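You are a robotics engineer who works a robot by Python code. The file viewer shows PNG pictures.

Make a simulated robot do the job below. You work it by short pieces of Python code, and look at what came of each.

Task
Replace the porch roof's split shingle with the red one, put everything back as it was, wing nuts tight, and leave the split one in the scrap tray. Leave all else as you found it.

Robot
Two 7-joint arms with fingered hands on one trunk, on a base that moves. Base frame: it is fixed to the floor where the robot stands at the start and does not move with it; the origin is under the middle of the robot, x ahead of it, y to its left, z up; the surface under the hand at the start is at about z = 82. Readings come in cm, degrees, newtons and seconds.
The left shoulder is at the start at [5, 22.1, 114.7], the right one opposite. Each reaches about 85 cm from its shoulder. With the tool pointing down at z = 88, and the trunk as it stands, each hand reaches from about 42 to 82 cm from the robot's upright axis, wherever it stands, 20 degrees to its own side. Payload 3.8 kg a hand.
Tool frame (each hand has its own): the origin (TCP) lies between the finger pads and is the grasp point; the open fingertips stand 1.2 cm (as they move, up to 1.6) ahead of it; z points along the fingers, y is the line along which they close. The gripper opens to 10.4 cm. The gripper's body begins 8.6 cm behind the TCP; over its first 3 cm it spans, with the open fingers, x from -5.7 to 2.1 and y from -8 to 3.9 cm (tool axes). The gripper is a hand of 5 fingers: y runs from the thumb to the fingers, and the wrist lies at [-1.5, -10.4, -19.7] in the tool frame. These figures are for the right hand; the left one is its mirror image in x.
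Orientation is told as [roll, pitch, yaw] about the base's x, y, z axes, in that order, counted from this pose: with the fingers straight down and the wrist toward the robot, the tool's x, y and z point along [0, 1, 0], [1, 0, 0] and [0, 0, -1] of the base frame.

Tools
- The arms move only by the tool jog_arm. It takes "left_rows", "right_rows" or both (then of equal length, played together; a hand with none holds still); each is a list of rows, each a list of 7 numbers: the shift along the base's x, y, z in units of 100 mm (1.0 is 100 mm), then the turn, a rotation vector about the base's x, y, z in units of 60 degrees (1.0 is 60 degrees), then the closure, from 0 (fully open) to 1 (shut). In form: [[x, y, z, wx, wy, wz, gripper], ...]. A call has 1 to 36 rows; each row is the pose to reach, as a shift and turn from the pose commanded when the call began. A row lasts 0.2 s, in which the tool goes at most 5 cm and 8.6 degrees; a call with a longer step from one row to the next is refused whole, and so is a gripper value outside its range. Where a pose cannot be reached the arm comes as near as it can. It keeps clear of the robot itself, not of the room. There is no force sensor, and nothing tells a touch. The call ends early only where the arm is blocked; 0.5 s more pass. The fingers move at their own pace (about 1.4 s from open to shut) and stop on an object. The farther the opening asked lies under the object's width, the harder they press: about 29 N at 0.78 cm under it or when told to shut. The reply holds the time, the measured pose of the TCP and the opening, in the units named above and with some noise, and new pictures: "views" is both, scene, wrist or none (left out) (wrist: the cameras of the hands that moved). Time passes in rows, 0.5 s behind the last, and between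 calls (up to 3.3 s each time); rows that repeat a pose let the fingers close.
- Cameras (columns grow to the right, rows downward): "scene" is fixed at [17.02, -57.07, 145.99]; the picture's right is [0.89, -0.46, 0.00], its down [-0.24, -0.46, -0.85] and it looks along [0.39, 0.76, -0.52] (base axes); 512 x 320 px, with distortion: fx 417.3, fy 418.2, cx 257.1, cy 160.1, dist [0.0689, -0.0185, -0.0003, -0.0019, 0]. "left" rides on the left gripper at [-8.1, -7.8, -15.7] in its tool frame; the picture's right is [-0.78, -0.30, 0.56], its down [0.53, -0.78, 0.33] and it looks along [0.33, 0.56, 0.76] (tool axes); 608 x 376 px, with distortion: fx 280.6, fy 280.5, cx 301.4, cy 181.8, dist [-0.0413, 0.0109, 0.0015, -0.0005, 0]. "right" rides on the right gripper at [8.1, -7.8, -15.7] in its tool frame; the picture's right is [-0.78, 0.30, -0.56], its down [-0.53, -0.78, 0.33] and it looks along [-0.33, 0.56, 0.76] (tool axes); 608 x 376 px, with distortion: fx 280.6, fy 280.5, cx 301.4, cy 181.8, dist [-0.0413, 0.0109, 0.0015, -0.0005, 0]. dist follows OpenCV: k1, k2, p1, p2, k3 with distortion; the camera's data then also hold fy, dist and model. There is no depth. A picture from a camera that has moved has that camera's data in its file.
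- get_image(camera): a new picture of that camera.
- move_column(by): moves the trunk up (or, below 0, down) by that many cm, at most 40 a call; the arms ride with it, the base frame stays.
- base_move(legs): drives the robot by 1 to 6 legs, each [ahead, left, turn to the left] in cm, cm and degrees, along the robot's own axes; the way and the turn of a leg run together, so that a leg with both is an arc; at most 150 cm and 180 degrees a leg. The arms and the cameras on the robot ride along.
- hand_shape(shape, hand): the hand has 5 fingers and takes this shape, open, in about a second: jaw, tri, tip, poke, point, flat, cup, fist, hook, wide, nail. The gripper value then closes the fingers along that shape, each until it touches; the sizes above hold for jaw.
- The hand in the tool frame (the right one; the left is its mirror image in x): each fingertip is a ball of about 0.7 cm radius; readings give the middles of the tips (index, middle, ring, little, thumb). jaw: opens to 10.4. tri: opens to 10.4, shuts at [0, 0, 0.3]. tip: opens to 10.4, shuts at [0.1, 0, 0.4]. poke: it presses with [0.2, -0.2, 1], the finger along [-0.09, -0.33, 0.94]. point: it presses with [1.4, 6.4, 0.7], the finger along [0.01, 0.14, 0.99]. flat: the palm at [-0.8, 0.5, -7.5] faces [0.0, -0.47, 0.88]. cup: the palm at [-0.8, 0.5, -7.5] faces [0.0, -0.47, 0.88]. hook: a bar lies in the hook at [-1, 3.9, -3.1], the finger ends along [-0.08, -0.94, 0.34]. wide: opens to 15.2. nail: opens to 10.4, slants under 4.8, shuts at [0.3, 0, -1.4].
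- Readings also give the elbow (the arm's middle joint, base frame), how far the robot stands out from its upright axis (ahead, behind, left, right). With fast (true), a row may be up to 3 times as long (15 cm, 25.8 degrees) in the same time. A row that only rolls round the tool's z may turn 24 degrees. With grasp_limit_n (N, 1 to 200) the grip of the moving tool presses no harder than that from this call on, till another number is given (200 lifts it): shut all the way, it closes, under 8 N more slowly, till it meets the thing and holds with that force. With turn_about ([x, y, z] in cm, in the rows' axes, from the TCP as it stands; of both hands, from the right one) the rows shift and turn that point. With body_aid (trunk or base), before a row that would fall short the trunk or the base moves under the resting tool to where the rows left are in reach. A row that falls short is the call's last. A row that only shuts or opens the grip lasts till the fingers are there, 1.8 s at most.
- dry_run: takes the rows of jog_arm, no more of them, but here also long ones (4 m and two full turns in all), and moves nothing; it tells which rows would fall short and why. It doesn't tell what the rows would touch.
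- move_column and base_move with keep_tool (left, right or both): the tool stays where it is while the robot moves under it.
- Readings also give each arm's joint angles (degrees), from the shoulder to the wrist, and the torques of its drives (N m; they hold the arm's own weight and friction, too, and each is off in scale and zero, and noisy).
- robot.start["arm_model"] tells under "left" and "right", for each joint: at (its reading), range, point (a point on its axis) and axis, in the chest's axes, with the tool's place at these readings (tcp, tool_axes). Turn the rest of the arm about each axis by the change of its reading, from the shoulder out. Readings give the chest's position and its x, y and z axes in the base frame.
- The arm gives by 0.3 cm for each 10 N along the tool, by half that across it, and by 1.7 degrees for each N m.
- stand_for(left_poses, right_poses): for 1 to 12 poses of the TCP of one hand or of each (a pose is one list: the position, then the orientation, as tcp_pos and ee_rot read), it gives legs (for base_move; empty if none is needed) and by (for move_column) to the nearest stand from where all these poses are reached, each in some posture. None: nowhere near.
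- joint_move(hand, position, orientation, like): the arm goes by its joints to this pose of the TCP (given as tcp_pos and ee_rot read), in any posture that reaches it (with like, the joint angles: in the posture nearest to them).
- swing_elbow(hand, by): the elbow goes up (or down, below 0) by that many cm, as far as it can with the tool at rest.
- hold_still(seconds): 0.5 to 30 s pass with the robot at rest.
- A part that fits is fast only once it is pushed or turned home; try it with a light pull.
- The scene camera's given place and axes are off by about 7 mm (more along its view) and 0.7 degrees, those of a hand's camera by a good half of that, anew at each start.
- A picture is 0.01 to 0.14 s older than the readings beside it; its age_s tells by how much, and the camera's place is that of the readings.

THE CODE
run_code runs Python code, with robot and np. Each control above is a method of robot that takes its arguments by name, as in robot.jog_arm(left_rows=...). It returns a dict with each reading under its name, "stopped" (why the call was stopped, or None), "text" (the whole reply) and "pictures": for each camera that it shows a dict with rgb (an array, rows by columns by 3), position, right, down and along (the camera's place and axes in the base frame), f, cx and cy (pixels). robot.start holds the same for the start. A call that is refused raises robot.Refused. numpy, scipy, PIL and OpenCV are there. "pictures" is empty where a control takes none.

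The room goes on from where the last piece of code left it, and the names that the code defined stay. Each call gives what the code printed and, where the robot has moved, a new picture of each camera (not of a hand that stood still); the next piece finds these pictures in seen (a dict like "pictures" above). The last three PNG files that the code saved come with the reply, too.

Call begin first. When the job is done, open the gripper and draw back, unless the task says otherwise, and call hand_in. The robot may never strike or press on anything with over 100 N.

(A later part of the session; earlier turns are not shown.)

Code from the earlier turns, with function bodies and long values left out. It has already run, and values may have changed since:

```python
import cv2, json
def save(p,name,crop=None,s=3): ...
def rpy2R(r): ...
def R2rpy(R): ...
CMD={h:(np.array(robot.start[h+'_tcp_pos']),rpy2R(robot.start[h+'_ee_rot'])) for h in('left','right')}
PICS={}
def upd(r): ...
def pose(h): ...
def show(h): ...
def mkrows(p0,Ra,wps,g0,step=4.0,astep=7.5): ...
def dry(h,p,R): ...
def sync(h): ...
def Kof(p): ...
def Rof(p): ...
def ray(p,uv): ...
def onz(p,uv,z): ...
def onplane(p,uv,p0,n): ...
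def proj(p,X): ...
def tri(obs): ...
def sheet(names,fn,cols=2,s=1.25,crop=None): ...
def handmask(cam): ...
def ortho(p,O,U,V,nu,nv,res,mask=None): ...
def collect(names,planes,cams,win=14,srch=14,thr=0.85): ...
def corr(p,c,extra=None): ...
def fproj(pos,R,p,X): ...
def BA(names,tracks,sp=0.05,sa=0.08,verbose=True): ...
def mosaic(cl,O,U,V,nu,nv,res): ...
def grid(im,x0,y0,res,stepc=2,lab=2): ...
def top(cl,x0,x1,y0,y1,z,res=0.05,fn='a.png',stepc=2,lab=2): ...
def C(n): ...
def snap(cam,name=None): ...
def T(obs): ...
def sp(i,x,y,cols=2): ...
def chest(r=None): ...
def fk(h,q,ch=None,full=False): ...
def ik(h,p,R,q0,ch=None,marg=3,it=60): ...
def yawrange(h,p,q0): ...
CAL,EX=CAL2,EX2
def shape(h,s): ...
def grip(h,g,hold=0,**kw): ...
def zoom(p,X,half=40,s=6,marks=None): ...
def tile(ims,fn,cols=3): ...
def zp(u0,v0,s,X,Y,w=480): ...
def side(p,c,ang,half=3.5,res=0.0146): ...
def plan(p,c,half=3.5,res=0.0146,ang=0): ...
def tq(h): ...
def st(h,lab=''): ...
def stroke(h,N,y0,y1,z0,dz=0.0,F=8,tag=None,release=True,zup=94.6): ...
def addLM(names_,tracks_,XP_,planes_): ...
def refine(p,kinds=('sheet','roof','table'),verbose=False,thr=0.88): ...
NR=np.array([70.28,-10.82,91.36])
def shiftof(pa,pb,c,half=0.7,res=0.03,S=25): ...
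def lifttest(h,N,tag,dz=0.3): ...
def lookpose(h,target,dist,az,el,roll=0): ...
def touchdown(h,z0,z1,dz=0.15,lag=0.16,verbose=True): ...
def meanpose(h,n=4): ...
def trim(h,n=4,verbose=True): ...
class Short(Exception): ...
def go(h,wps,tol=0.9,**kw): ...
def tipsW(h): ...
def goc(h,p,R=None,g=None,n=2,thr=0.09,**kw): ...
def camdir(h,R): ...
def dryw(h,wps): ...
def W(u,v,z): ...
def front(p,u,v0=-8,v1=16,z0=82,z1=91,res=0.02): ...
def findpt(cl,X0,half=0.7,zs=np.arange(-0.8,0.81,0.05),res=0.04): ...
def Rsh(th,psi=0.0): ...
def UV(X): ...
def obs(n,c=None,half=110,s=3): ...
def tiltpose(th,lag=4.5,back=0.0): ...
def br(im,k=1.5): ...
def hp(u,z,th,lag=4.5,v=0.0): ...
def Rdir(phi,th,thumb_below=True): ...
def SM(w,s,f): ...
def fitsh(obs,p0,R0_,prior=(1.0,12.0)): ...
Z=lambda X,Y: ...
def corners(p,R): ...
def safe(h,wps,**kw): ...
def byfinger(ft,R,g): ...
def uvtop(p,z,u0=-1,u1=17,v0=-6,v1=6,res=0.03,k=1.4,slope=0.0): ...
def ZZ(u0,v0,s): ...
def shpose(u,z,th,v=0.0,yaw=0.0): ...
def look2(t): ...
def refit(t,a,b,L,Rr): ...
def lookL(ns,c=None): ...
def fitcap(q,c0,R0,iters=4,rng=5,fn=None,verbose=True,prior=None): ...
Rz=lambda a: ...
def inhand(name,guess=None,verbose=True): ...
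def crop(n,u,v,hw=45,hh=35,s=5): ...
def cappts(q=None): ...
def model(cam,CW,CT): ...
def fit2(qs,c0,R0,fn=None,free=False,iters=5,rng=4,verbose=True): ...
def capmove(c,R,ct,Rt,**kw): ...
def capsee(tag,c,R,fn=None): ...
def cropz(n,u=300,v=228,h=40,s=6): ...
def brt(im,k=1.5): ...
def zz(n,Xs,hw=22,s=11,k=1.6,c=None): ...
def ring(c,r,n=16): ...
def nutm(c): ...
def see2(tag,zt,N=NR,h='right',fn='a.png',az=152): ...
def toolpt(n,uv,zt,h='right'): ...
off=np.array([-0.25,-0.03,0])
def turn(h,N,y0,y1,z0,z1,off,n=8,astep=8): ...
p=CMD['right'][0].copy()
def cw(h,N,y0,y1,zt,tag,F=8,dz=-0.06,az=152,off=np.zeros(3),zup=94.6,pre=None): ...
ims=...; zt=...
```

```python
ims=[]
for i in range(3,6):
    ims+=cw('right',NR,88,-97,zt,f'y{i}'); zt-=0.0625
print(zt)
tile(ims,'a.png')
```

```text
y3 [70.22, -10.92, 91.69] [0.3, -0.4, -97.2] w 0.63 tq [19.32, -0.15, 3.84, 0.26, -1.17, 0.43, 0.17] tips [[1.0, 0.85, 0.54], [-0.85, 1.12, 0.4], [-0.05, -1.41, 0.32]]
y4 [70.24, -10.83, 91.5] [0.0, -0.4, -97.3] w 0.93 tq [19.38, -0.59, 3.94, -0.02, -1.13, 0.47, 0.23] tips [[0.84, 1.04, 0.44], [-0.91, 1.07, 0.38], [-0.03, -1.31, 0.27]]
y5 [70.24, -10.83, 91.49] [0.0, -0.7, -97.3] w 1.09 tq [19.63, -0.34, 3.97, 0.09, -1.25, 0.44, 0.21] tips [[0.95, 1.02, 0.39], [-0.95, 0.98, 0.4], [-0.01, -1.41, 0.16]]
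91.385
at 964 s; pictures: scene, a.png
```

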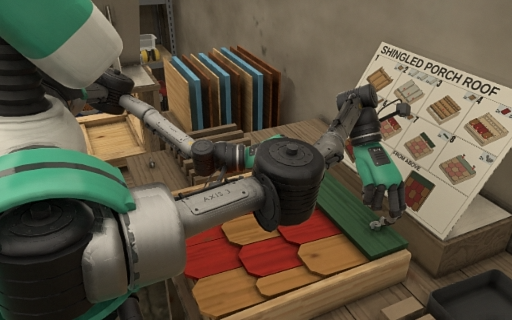

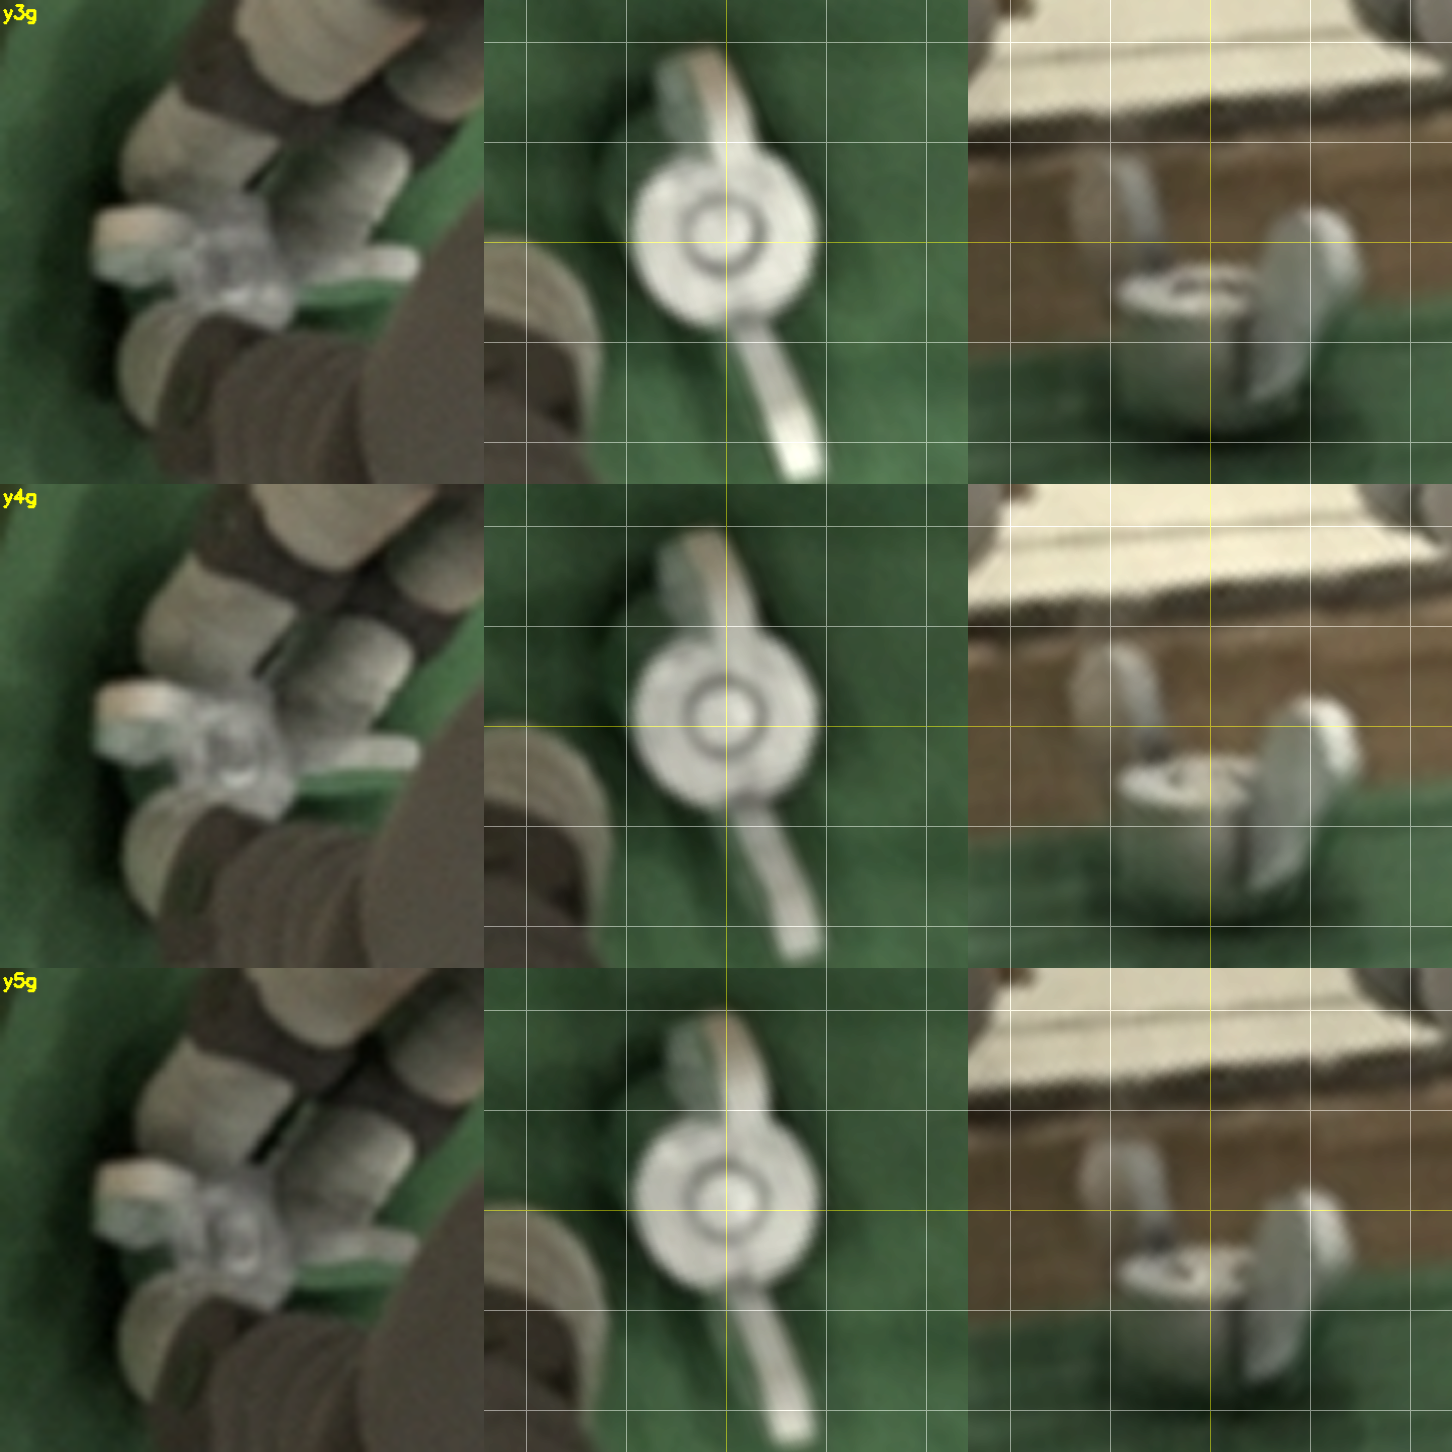

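```python
def approach(h,N,y0,zt,F=8,zup=94.6):
    p,R=CMD[h]; yc=R2rpy(R)[2]
    go(h,[([N[0],N[1],zup],None,0.6),(None,rpy2R([0,0,(yc+y0)/2]),None),(None,rpy2R([0,0,y0]),None)],quiet=True,astep=8)
    go(h,([N[0],N[1],zt+0.14],None,None),step=1.2,quiet=True)
    grip(h,1.0,hold=2,grasp_limit_n=F)
def stepv(h,N,a,z,tag):
    go(h,([N[0],N[1],z],rpy2R([0,0,a]),None),quiet=True,astep=5); st(h,tag)
    snap(h,tag); refine(tag,kinds=('sheet',))
    im=brt(plan(tag,[N[0],N[1],92.2],2.6,0.0145)); cv2.putText(im,f'{tag} {a}',(3,18),0,0.6,(255,255,0),2); return im
approach('right',NR,88,91.37)
ims=[]
for a in [60,30,10,-5,-20]:
    ims.append(stepv('right',NR,a,91.49,f'z{a}'))
tile(ims,'a.png')
```

```text
z60 [70.35, -10.65, 91.49] [-0.1, -0.5, 59.8] w 1.07 tq [15.45, 0.89, 8.13, 0.87, 0.26, 0.94, -0.01] tips [[0.89, 1.16, 0.35], [-0.92, 1.02, 0.46], [-0.07, -1.56, 0.24]]
z30 [70.4, -11.0, 91.55] [-0.1, -0.3, 29.7] w 1.03 tq [16.44, 0.37, 9.04, 0.1, -0.35, 1.08, 0.07] tips [[0.84, 1.19, 0.41], [-0.93, 0.98, 0.21], [-0.07, -1.56, 0.24]]
z10 [70.38, -10.99, 91.54] [0.2, -0.2, 9.8] w 1.13 tq [15.65, -0.62, 9.58, 0.2, -0.7, 0.92, 0.16] tips [[0.83, 1.15, 0.41], [-0.89, 0.84, 0.31], [-0.04, -1.54, 0.3]]
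z-5 [70.38, -10.97, 91.55] [0.0, -0.2, -5.3] w 1.06 tq [15.52, -0.59, 9.51, -0.14, -0.87, 0.66, 0.18] tips [[0.95, 0.93, 0.31], [-0.93, 0.91, 0.3], [-0.19, -1.48, 0.22]]
z-20 [70.37, -11.0, 91.54] [0.2, -0.2, -20.2] w 1.13 tq [16.44, -1.34, 9.16, -0.54, -1.13, 0.69, 0.14] tips [[0.95, 0.93, 0.31], [-0.83, 1.05, 0.3], [-0.06, -1.48, 0.34]]
at 980 s; pictures: scene, right, a.png
```

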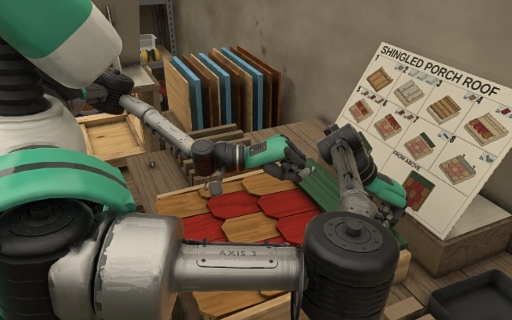

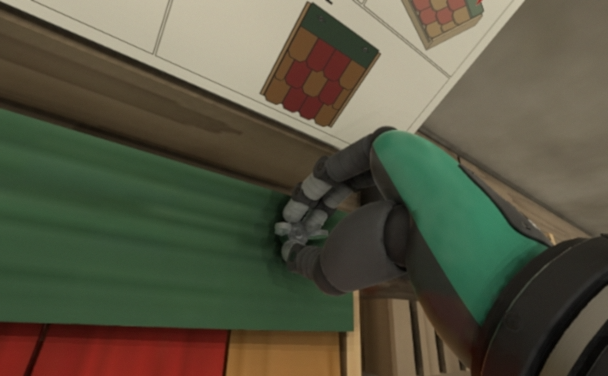

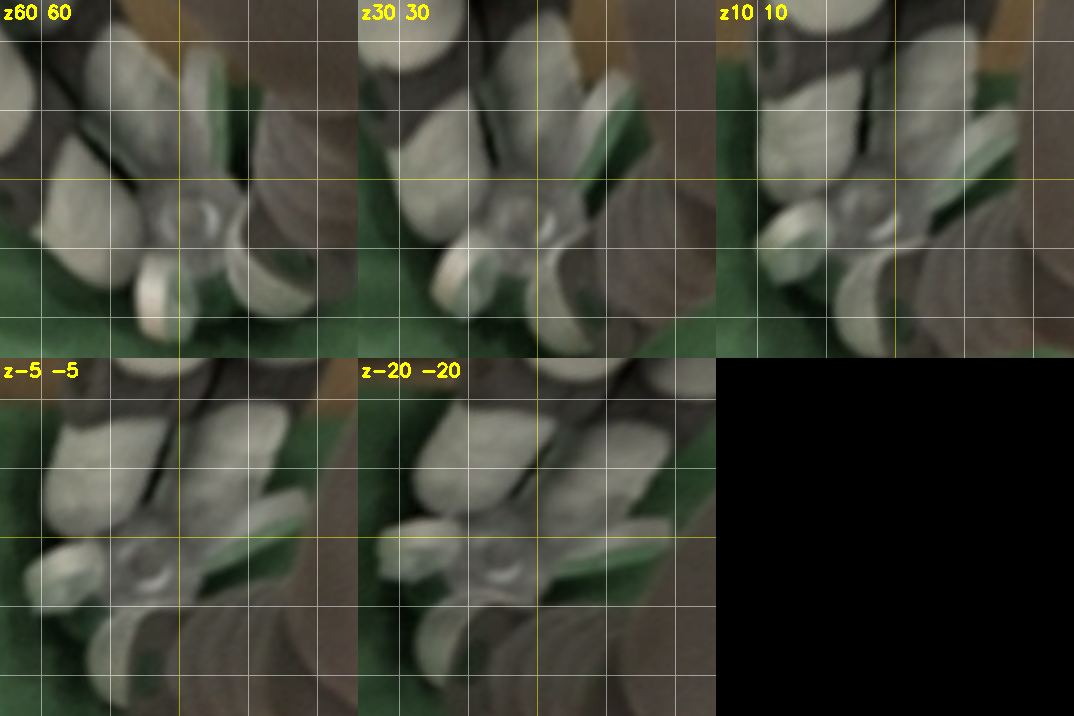

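```python
ims=[]
for a in [-28,-36,-44]:
    ims.append(stepv('right',NR,a,91.48,f'z{a}'))
tile(ims,'a.png')
```

```text
z-28 [70.3, -10.87, 91.44] [0.2, -0.4, -28.2] w 1.05 tq [16.54, -0.04, 8.91, -0.64, -1.08, 0.58, 0.1] tips [[0.95, 0.93, 0.31], [-0.83, 1.05, 0.3], [-0.06, -1.48, 0.34]]
z-36 [70.28, -10.86, 91.45] [-0.2, -0.4, -36.2] w 1.06 tq [17.28, -0.81, 8.34, -0.22, -1.22, 0.43, 0.14] tips [[0.88, 1.1, 0.33], [-0.83, 1.05, 0.3], [-0.13, -1.42, 0.32]]
z-44 [70.27, -10.85, 91.43] [-0.2, -0.2, -44.2] w 1.14 tq [16.28, -0.67, 8.77, -0.43, -0.83, 0.46, 0.17] tips [[0.88, 1.1, 0.33], [-0.98, 0.94, 0.33], [0.08, -1.43, 0.35]]
at 982 s; pictures: scene, right, a.png
```

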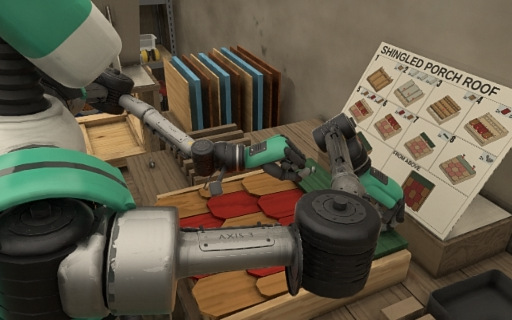

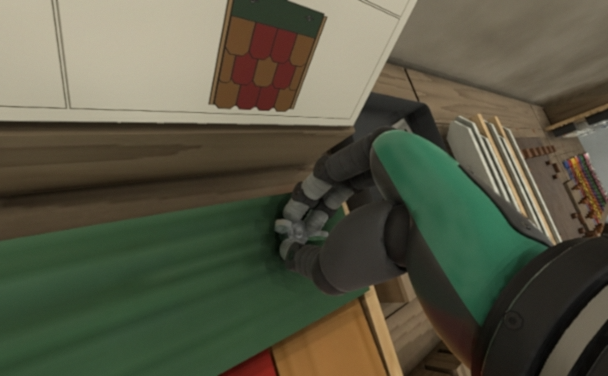

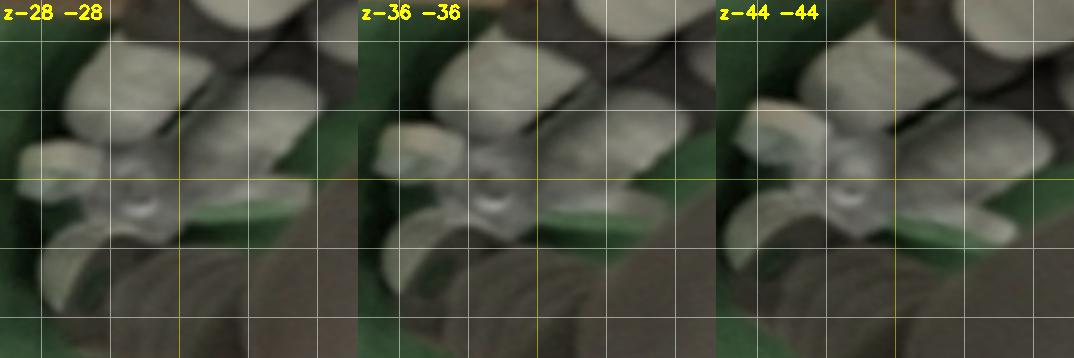

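```python
ims=[]
for a in [-54,-64,-75,-86,-97]:
    ims.append(stepv('right',NR,a,91.47,f'z{a}'))
    if tq('right')[6]>0.4: break
tile(ims,'a.png')
```

```text
z-54 [70.27, -10.84, 91.44] [-0.2, -0.3, -54.1] w 1.1 tq [18.26, -0.46, 7.9, -0.12, -1.16, 0.43, 0.23] tips [[0.88, 1.1, 0.33], [-0.98, 0.94, 0.33], [0.08, -1.43, 0.35]]
z-64 [70.27, -10.82, 91.44] [0.0, -0.6, -64.1] w 1.07 tq [17.05, -1.08, 7.02, -0.41, -1.0, 0.53, 0.22] tips [[0.88, 1.1, 0.33], [-0.98, 0.94, 0.33], [0.08, -1.43, 0.35]]
z-75 [70.27, -10.83, 91.44] [0.1, -0.2, -75.2] w 1.13 tq [17.33, -1.09, 6.31, -0.04, -1.07, 0.44, 0.14] tips [[0.88, 1.01, 0.29], [-0.82, 1.02, 0.25], [-0.11, -1.36, 0.37]]
z-86 [70.29, -10.93, 91.44] [-0.4, -0.4, -86.0] w 1.16 tq [18.17, -0.89, 5.09, 0.45, -0.78, 0.42, 0.15] tips [[0.86, 1.04, 0.25], [-0.83, 1.14, 0.44], [-0.06, -1.37, 0.18]]
z-97 [70.28, -10.89, 91.45] [0.0, -0.6, -97.0] w 1.18 tq [18.86, -0.59, 4.21, 0.36, -1.05, 0.62, 0.29] tips [[0.86, 1.19, 0.37], [-0.83, 1.14, 0.44], [0.04, -1.31, 0.17]]
at 987 s; pictures: scene, right, a.png
```

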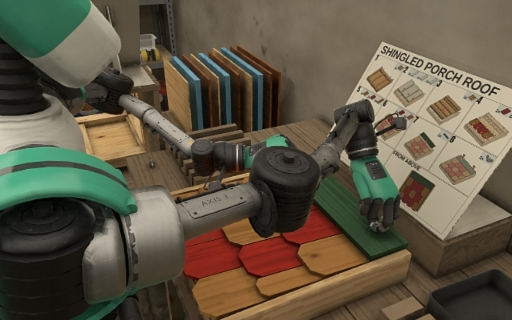

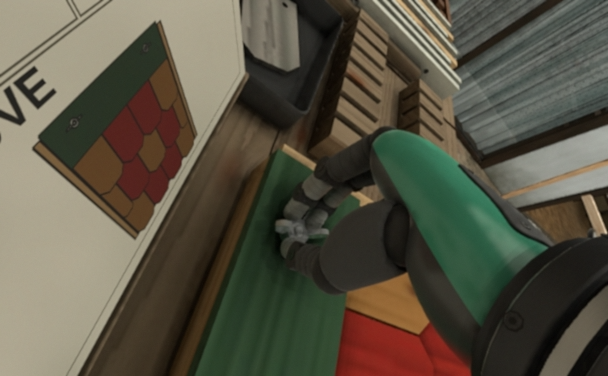

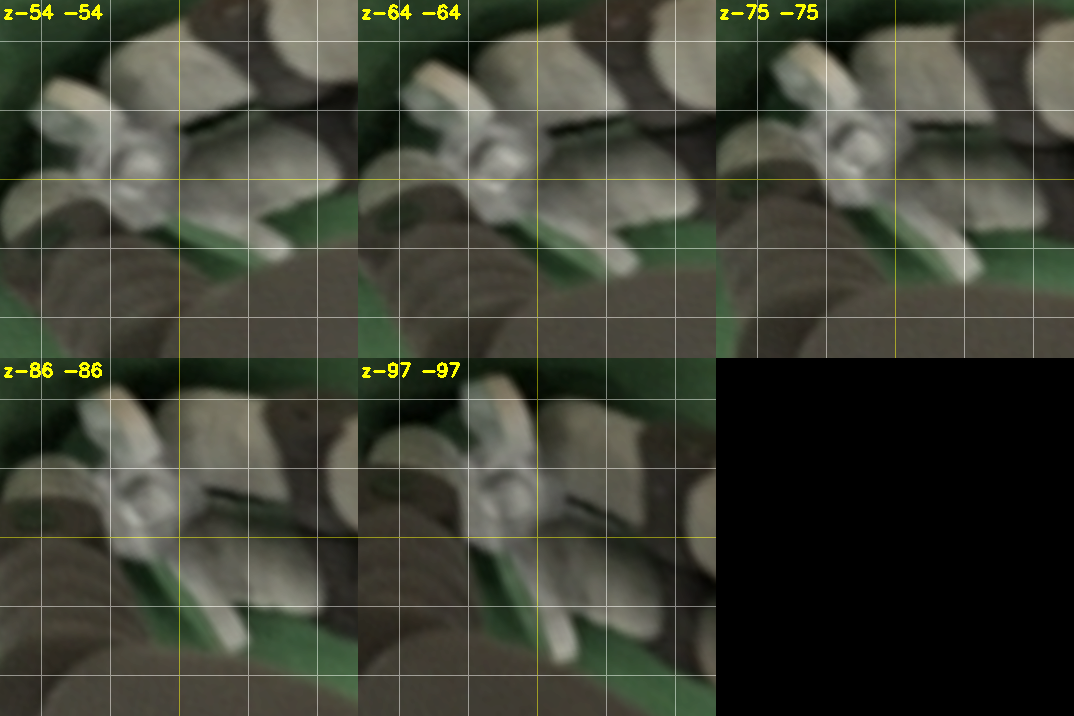

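```python
grip('right',0.6,hold=1); go('right',([NR[0],NR[1],94.6],None,None),step=1.5,quiet=True)
i0=see2('y6',91.32,fn='b.png')
approach('right',NR,92,91.33)
ims=[]
for a in [85,77,69,61,53,45]:
    ims.append(stepv('right',NR,a,91.47,f'za{a}'))
    if tq('right')[6]>0.4: break
tile(ims,'a.png')
```

```text
za85 [70.2, -10.74, 91.53] [0.0, -0.4, 84.8] w 1.0 tq [16.27, 1.48, 7.57, 0.72, 0.52, 0.6, -0.07] tips [[0.83, 0.98, 0.39], [-0.95, 1.05, 0.34], [-0.02, -1.5, 0.25]]
za77 [70.19, -10.74, 91.54] [0.0, -0.3, 76.9] w 0.96 tq [16.31, 1.07, 7.36, 0.44, 0.38, 0.62, -0.01] tips [[0.83, 0.98, 0.39], [-0.95, 1.05, 0.34], [-0.08, -1.46, 0.33]]
za69 [70.2, -10.73, 91.53] [0.1, -0.2, 69.0] w 0.93 tq [16.16, 0.88, 7.28, 0.87, 0.37, 0.75, -0.02] tips [[0.92, 0.89, 0.4], [-0.95, 1.05, 0.34], [-0.08, -1.46, 0.33]]
za61 [70.21, -10.77, 91.54] [0.0, -0.3, 61.1] w 0.87 tq [15.67, 0.68, 8.14, -0.16, 0.37, 0.61, -0.09] tips [[0.91, 0.99, 0.42], [-0.95, 1.05, 0.34], [0.03, -1.45, 0.36]]
za53 [70.21, -10.76, 91.58] [-0.3, -0.3, 53.4] w 0.85 tq [16.02, 0.22, 8.76, -0.06, 0.17, 0.9, -0.02] tips [[0.83, 1.0, 0.45], [-0.8, 0.99, 0.37], [0.03, -1.45, 0.36]]
za45 [70.19, -10.78, 91.55] [-0.2, -0.2, 45.2] w 0.9 tq [16.86, 0.91, 8.83, 0.06, -0.04, 1.07, 0.01] tips [[0.89, 0.87, 0.35], [-0.91, 1.03, 0.41], [0.03, -1.45, 0.36]]
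at 1004 s; pictures: scene, right, b.png, a.png
```

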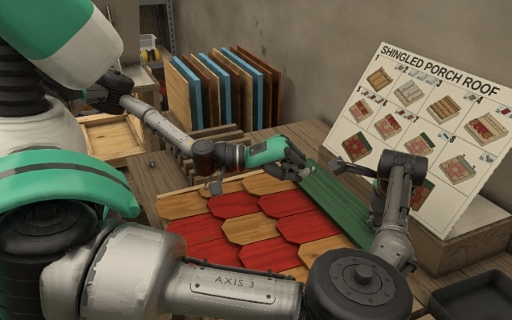

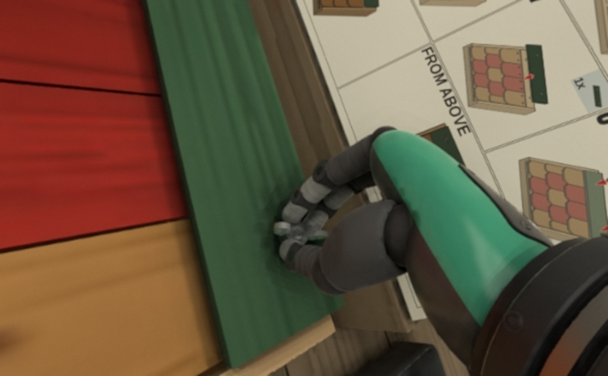

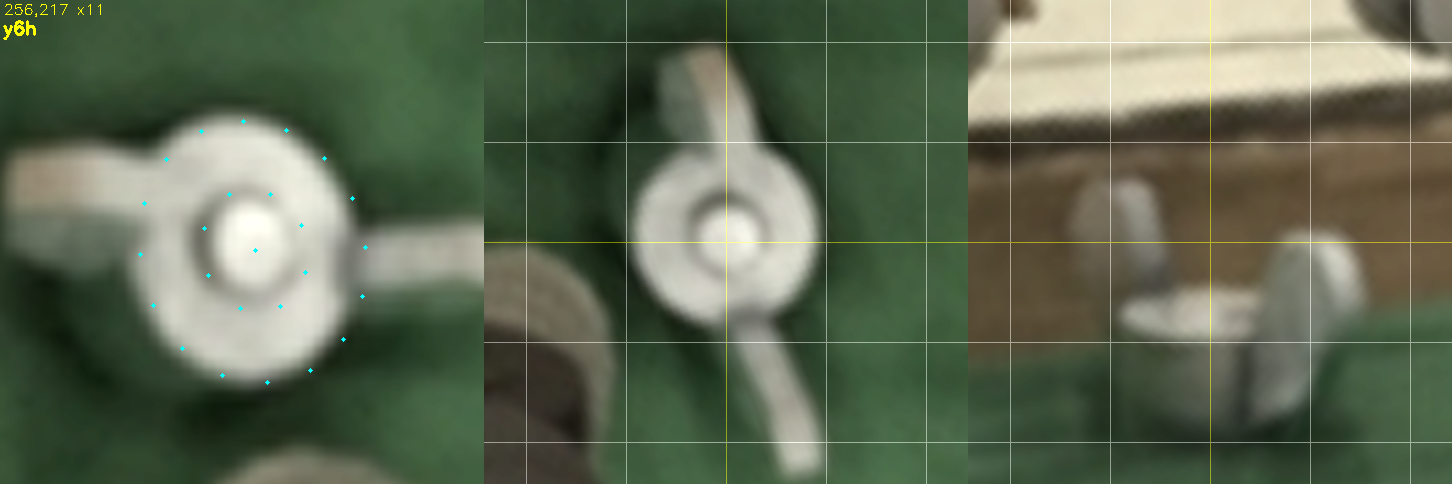

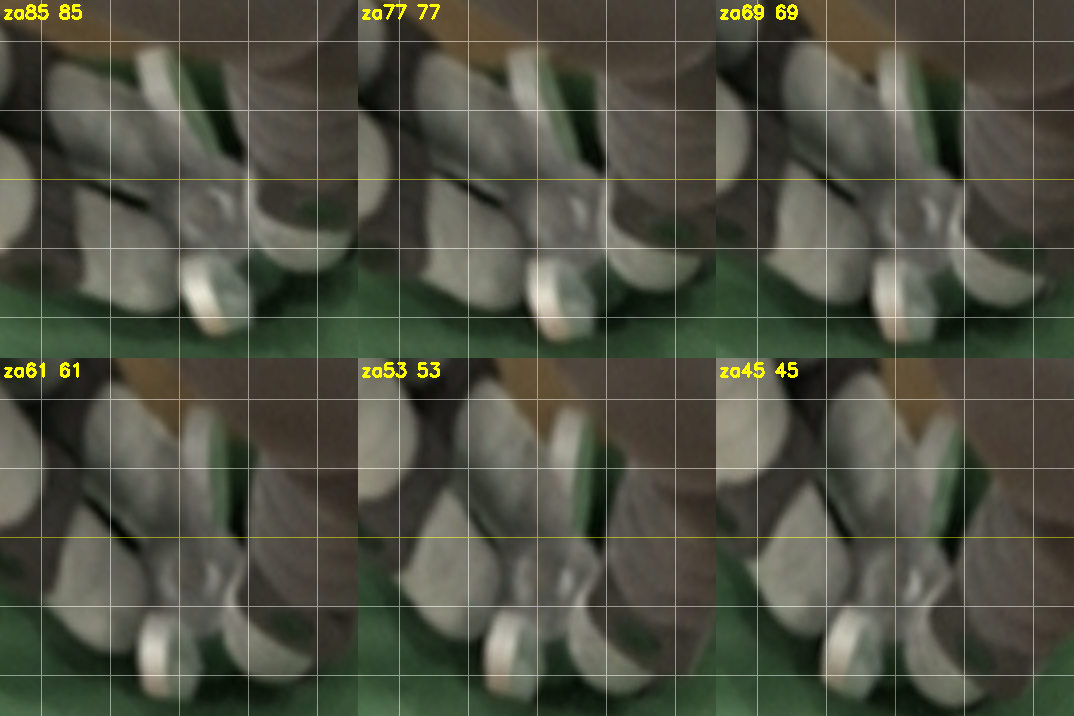

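```python
ims=[]
for a in [35,25,15,5,-5,-15]:
    ims.append(stepv('right',NR,a,91.46,f'za{a}'))
    if tq('right')[6]>0.4: break
tile(ims,'a.png')
```

```text
za35 [70.19, -10.77, 91.53] [0.1, -0.2, 35.2] w 0.91 tq [16.17, 0.45, 8.32, -0.25, -0.32, 0.63, 0.05] tips [[0.89, 0.87, 0.35], [-0.91, 1.03, 0.41], [0.03, -1.45, 0.36]]
za25 [70.18, -10.75, 91.53] [0.0, -0.4, 25.1] w 0.91 tq [15.64, 0.21, 8.18, -0.6, -0.43, 0.51, 0.08] tips [[0.89, 0.87, 0.35], [-0.85, 1.12, 0.41], [0.0, -1.48, 0.23]]
za15 [70.2, -10.72, 91.54] [0.1, -0.4, 15.3] w 0.93 tq [14.82, 0.65, 8.51, -0.68, -0.44, 0.35, 0.08] tips [[0.75, 0.76, 0.42], [-0.85, 1.12, 0.41], [-0.17, -1.5, 0.31]]
za5 [70.22, -10.75, 91.55] [-0.1, -0.3, 5.2] w 0.82 tq [13.53, 1.57, 7.34, -0.71, -0.53, -0.24, 0.05] tips [[0.75, 0.82, 0.4], [-0.76, 1.08, 0.45], [-0.17, -1.5, 0.31]]
za-5 [70.24, -10.75, 91.57] [0.0, -0.2, -4.8] w 0.76 tq [14.06, 1.48, 7.38, -0.75, -0.56, -0.68, -0.03] tips [[0.8, 0.83, 0.43], [-0.86, 1.27, 0.47], [-0.17, -1.5, 0.31]]
za-15 [70.35, -10.84, 91.46] [0.1, -0.4, -14.4] w 0.75 tq [14.25, 1.21, 7.63, -1.02, -0.64, -0.52, 0.08] tips [[0.8, 0.83, 0.43], [-0.86, 1.27, 0.47], [-0.17, -1.5, 0.31]]
at 1009 s; pictures: scene, right, a.png
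```

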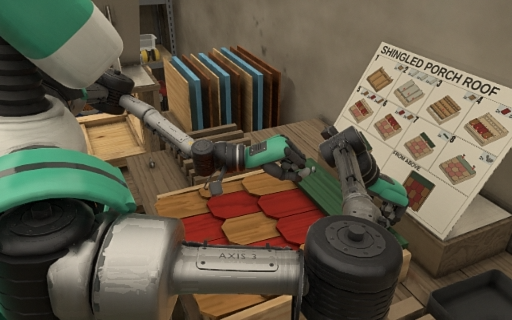

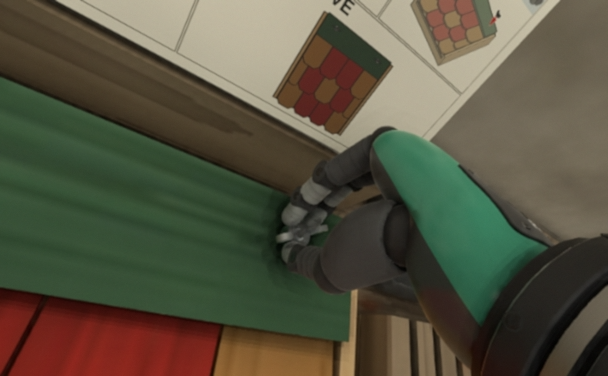

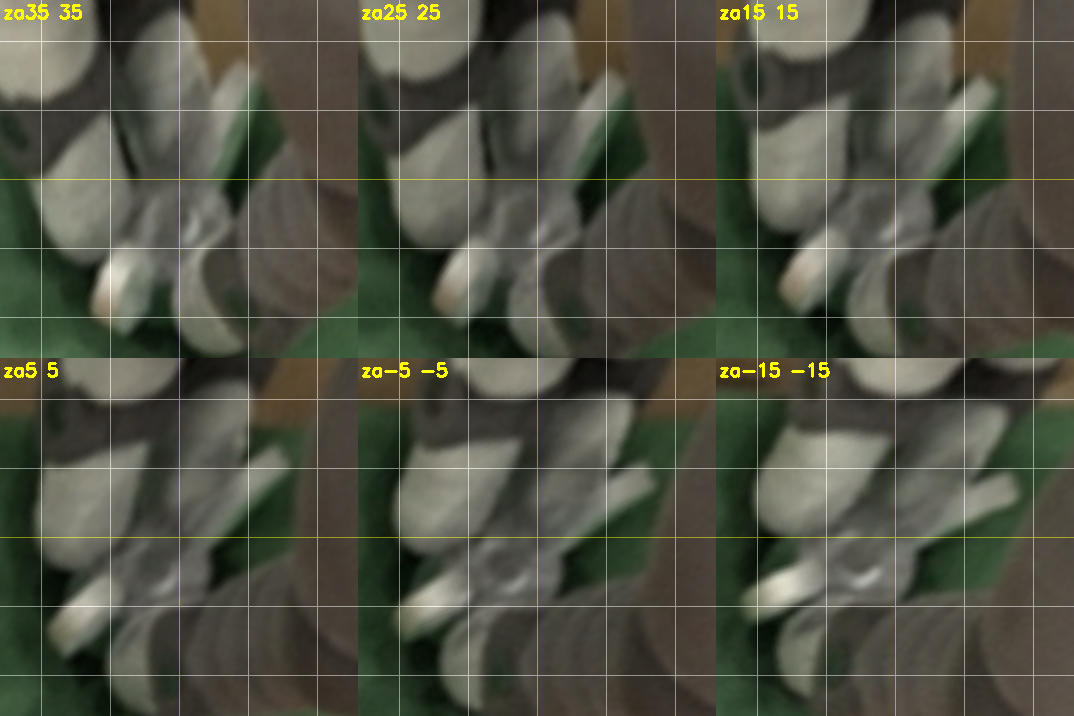

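```python
ims=[]
for a in [-22,-29,-35,-41]:
    ims.append(stepv('right',NR,a,91.46,f'za{a}'))
    if tq('right')[6]>0.5: break
tile(ims,'a.png',cols=2)
```

```text
za-22 [70.36, -10.85, 91.46] [-0.1, -0.3, -21.7] w 0.82 tq [14.28, 1.96, 6.9, -1.61, -0.67, -0.92, -0.03] tips [[0.8, 0.83, 0.43], [-0.78, 1.3, 0.38], [-0.14, -1.56, 0.25]]
za-29 [70.38, -10.72, 91.43] [0.0, -0.2, -28.7] w 0.9 tq [14.0, 1.27, 6.55, -0.91, -0.01, -1.27, -0.1] tips [[0.8, 0.72, 0.32], [-0.96, 1.29, 0.48], [0.14, -1.48, 0.32]]
za-35 [70.41, -10.73, 91.43] [0.1, -0.4, -34.6] w 1.02 tq [14.31, 1.35, 6.48, -0.59, -0.15, -1.46, -0.06] tips [[0.81, 0.83, 0.39], [-0.96, 1.29, 0.48], [0.05, -1.49, 0.27]]
za-41 [70.63, -10.73, 91.5] [-0.1, -0.5, -40.6] w 1.09 tq [14.18, 1.96, 6.66, -0.81, -0.05, -1.6, -0.05] tips [[0.76, 0.75, 0.28], [-0.96, 1.29, 0.48], [0.05, -1.49, 0.27]]
at 1012 s; pictures: scene, right, a.png
```

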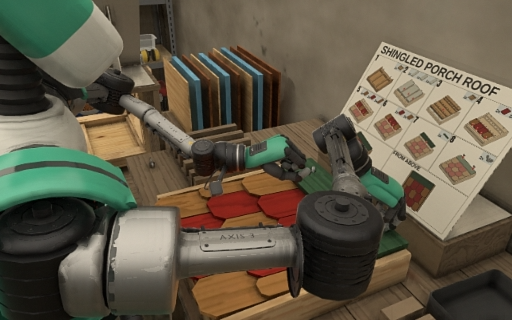

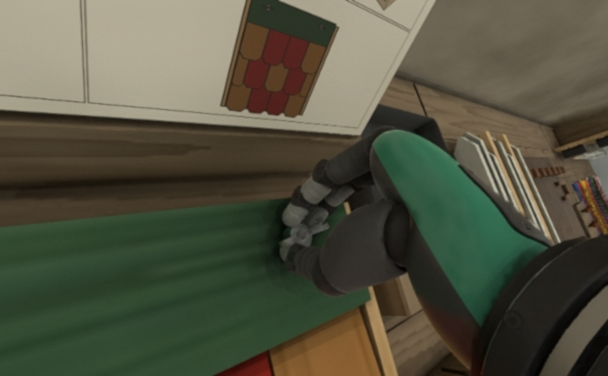

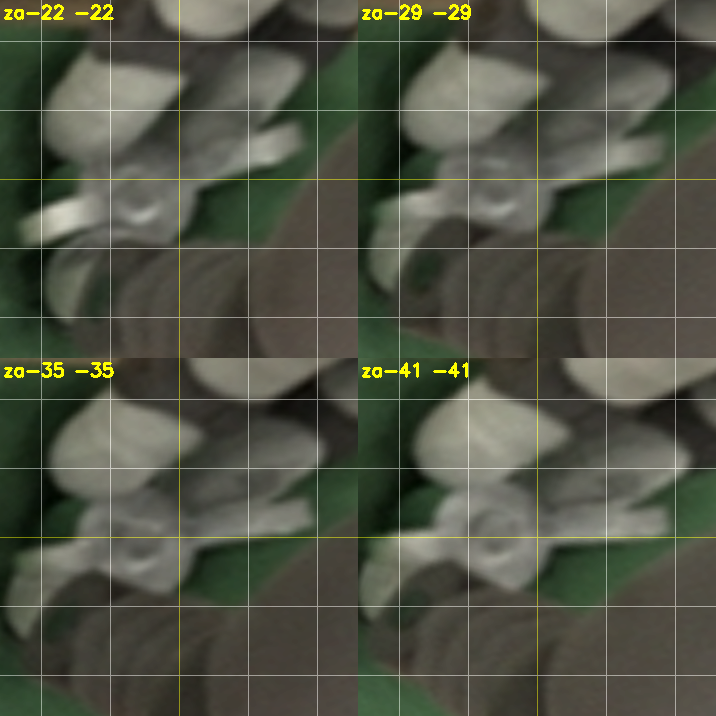

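```python
ims=[]
for a in [-46,-51,-56]:
    ims.append(stepv('right',NR,a,91.46,f'za{a}'))
    if tq('right')[5]<-2.8: break
for n in ['n0','n1','n2']:
    refine(n,kinds=('sheet',)); im=brt(plan(n,[NR[0],NR[1],92.2],2.6,0.0145)); cv2.putText(im,n,(3,18),0,0.6,(255,255,0),2); ims.append(im)
tile(ims,'a.png',cols=3)
```

```text
za-46 [70.63, -10.75, 91.5] [0.0, -0.4, -45.6] w 1.1 tq [13.99, 1.57, 5.93, -0.43, 0.41, -1.67, -0.06] tips [[0.76, 0.75, 0.28], [-0.91, 1.44, 0.49], [-0.11, -1.47, 0.28]]
za-51 [70.66, -10.77, 91.49] [0.2, -0.2, -50.4] w 1.12 tq [13.71, 0.95, 6.06, 0.16, 0.46, -1.78, 0.03] tips [[0.76, 0.75, 0.28], [-0.91, 1.44, 0.49], [-0.11, -1.47, 0.28]]
za-56 [70.62, -10.72, 91.38] [0.2, -0.5, -55.8] w 1.12 tq [14.23, -0.11, 6.4, -0.12, 0.26, -1.41, 0.02] tips [[0.76, 0.75, 0.28], [-0.91, 1.44, 0.49], [0.03, -1.54, 0.33]]
at 1014 s; pictures: scene, right, a.png
```

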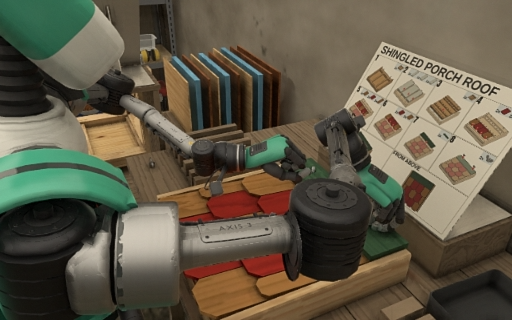

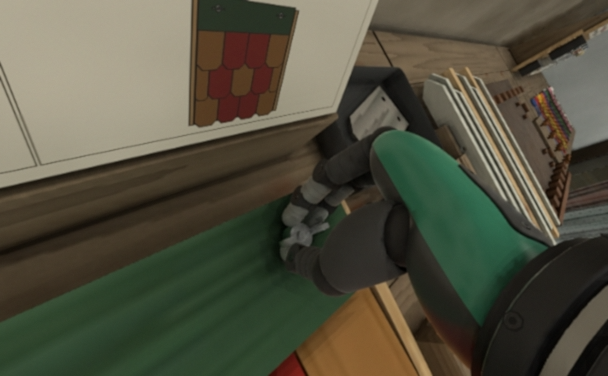

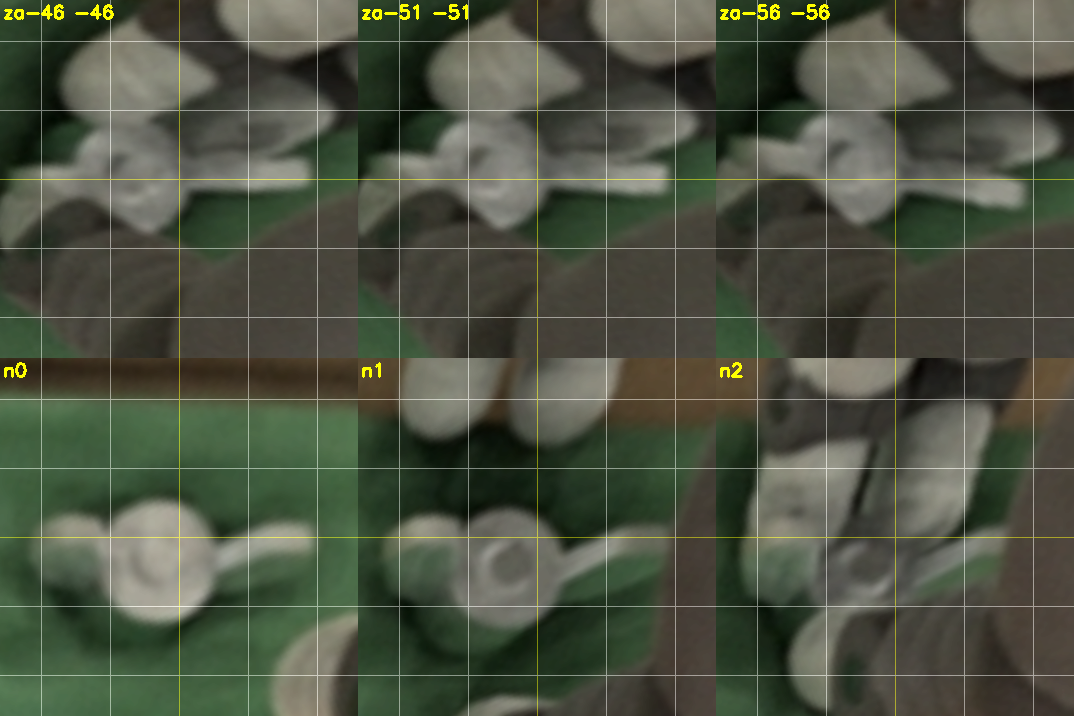

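```python
ims=[]
for a in [-61,-66,-71]:
    ims.append(stepv('right',NR,a,91.46,f'za{a}'))
    if np.hypot(tq('right')[5]-0.5,tq('right')[4]+1.1)>3.6: break
tile(ims,'a.png',cols=3)
```

```text
za-61 [70.64, -10.75, 91.38] [0.0, -0.2, -60.5] w 1.12 tq [14.36, 0.06, 6.01, -0.2, 0.39, -1.45, 0.01] tips [[0.76, 0.75, 0.28], [-0.91, 1.44, 0.49], [-0.06, -1.51, 0.23]]
za-66 [70.53, -10.88, 91.49] [0.1, -0.2, -65.9] w 1.12 tq [14.1, 0.03, 6.1, 0.71, 0.62, -1.65, -0.05] tips [[0.76, 0.75, 0.28], [-0.91, 1.44, 0.49], [-0.06, -1.51, 0.23]]
za-71 [70.5, -10.9, 91.5] [0.2, -0.3, -70.6] w 0.92 tq [13.63, -0.38, 5.7, 0.43, 0.89, -1.77, -0.12] tips [[0.8, 0.72, 0.45], [-0.91, 1.44, 0.49], [-0.07, -1.44, 0.33]]
at 1016 s; pictures: scene, right, a.png
```

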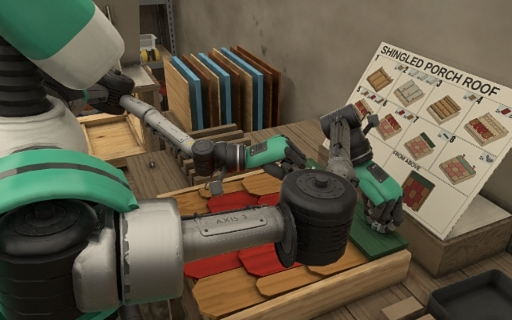

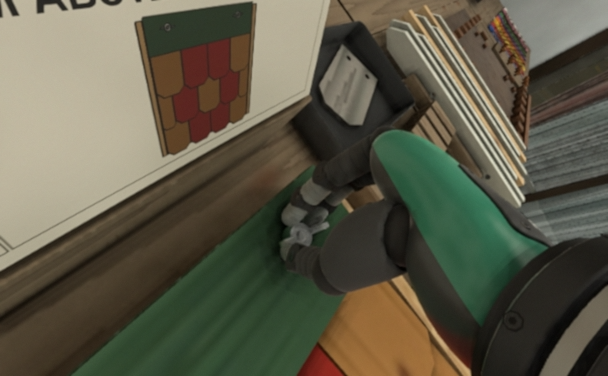

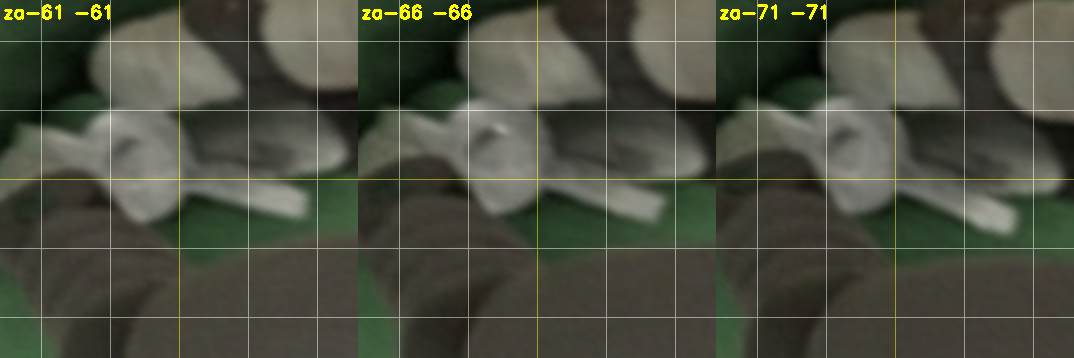

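```python
go('right',([NR[0],NR[1],91.46],rpy2R([0,0,-50]),None),quiet=True,astep=5)
grip('right',0.6,hold=1); go('right',([NR[0],NR[1],94.6],None,None),step=1.5,quiet=True)
go('right',(None,rpy2R([0,0,0]),None),quiet=True)
i0=see2('y7',91.32,fn=None)
ims=[]
for n in ['n0','n1','n2','n3','n4','n5','n6','n7']:
    refine(n,kinds=('sheet',)); im=brt(plan(n,[NR[0],NR[1],92.2],2.6,0.0145)); q=PICS[n]; cv2.putText(im,n+str(q['position'].round(1)),(3,18),0,0.6,(255,255,0),2); ims.append(im)
tile(ims,'a.png',cols=4); tile(i0,'b.png')
```

```text
at 1022 s; pictures: scene, right, a.png, b.png
```

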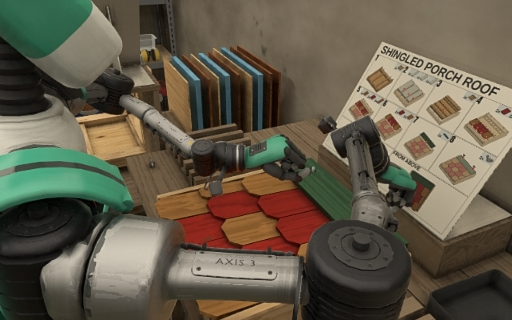

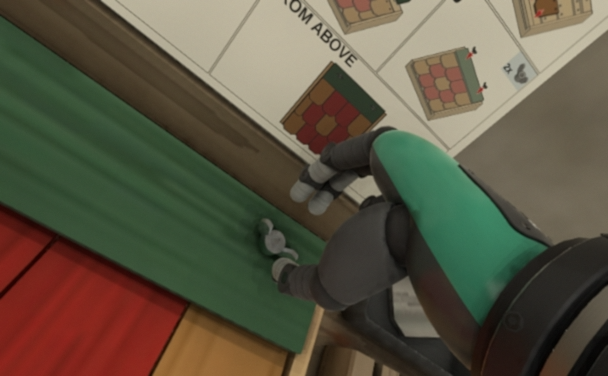

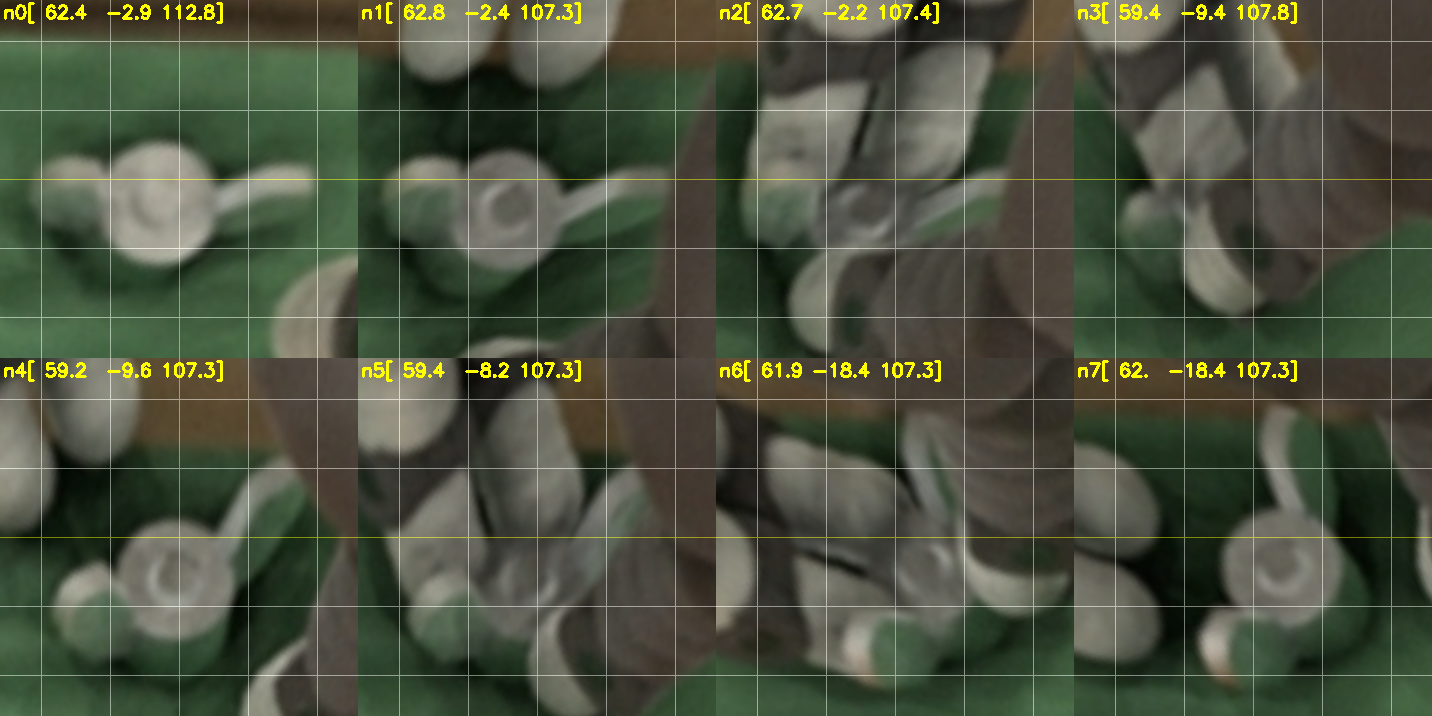

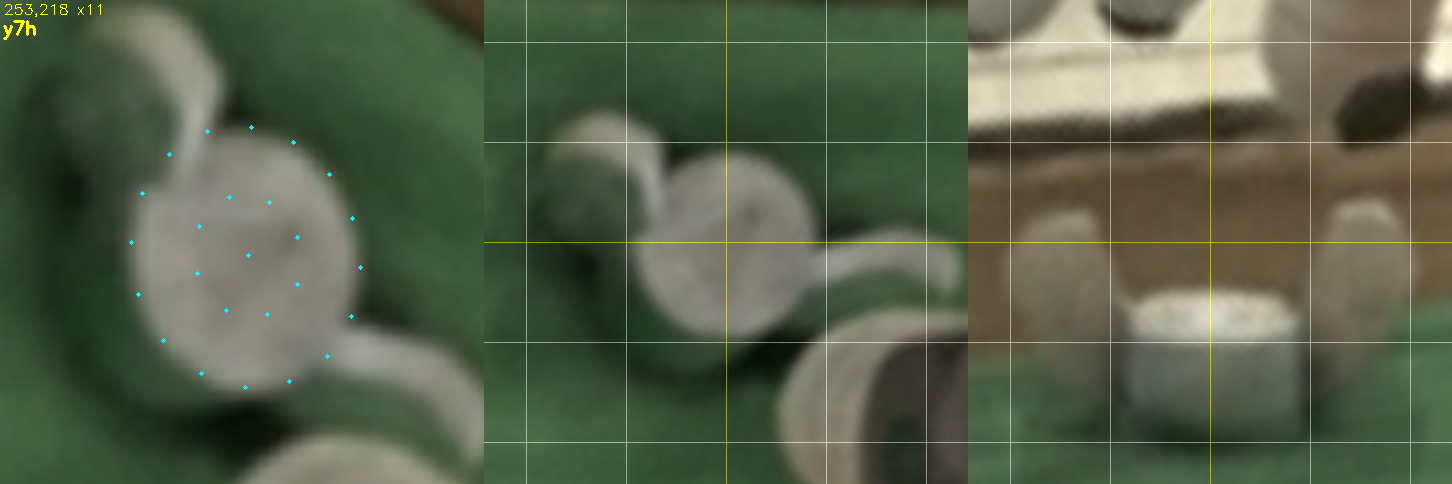

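```python
approach('right',NR,-25,91.33,F=12); st('right')
ims=[]
for a in [-45,-58,-66,-73,-80,-87]:
    ims.append(stepv('right',NR,a,91.47,f'zb{a}'))
    if np.hypot(tq('right')[5]-0.5,tq('right')[4]+1.1)>4.2: break
tile(ims,'a.png',cols=3)
```

```text
[70.29, -10.74, 91.41] [0.1, -0.1, -24.8] w 1.09 tq [15.89, 0.97, 8.03, -0.23, -0.61, -0.38, -0.12] tips [[0.88, 0.79, 0.38], [-0.81, 1.0, 0.26], [-0.01, -1.47, 0.17]]
zb-45 [70.29, -10.77, 91.45] [-0.1, 0.0, -44.9] w 1.0 tq [16.24, 0.8, 7.24, -0.07, -0.67, -0.8, -0.03] tips [[0.84, 0.67, 0.46], [-0.91, 1.16, 0.36], [-0.21, -1.46, 0.3]]
zb-58 [70.3, -10.74, 91.44] [0.1, -0.2, -57.7] w 0.94 tq [16.08, -0.27, 6.45, -0.6, -0.26, -1.01, -0.02] tips [[0.82, 0.58, 0.5], [-0.78, 1.15, 0.48], [-0.32, -1.41, 0.16]]
zb-66 [70.52, -10.62, 91.38] [0.1, -0.2, -65.5] w 0.97 tq [14.67, 0.15, 5.61, 0.37, 0.36, -1.54, 0.01] tips [[0.79, 0.4, 0.3], [-0.9, 1.22, 0.38], [-0.01, -1.42, 0.23]]
zb-73 [70.56, -10.65, 91.41] [0.1, -0.3, -72.4] w 0.83 tq [14.26, 0.79, 5.7, -0.11, 0.61, -1.81, 0.01] tips [[0.79, 0.4, 0.3], [-0.91, 1.32, 0.33], [-0.1, -1.37, 0.21]]
zb-80 [70.54, -10.76, 91.48] [0.1, -0.5, -79.4] w 0.82 tq [14.32, -0.52, 5.17, -0.03, 0.84, -2.14, -0.01] tips [[0.79, 0.4, 0.3], [-0.91, 1.32, 0.33], [-0.1, -1.37, 0.21]]
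zb-87 [70.53, -10.8, 91.47] [0.1, -0.2, -86.7] w 0.9 tq [14.62, -1.29, 4.85, 0.76, 0.75, -2.02, 0.04] tips [[0.79, 0.4, 0.3], [-0.77, 1.45, 0.39], [-0.24, -1.41, 0.24]]
at 1033 s; pictures: scene, right, a.png
```

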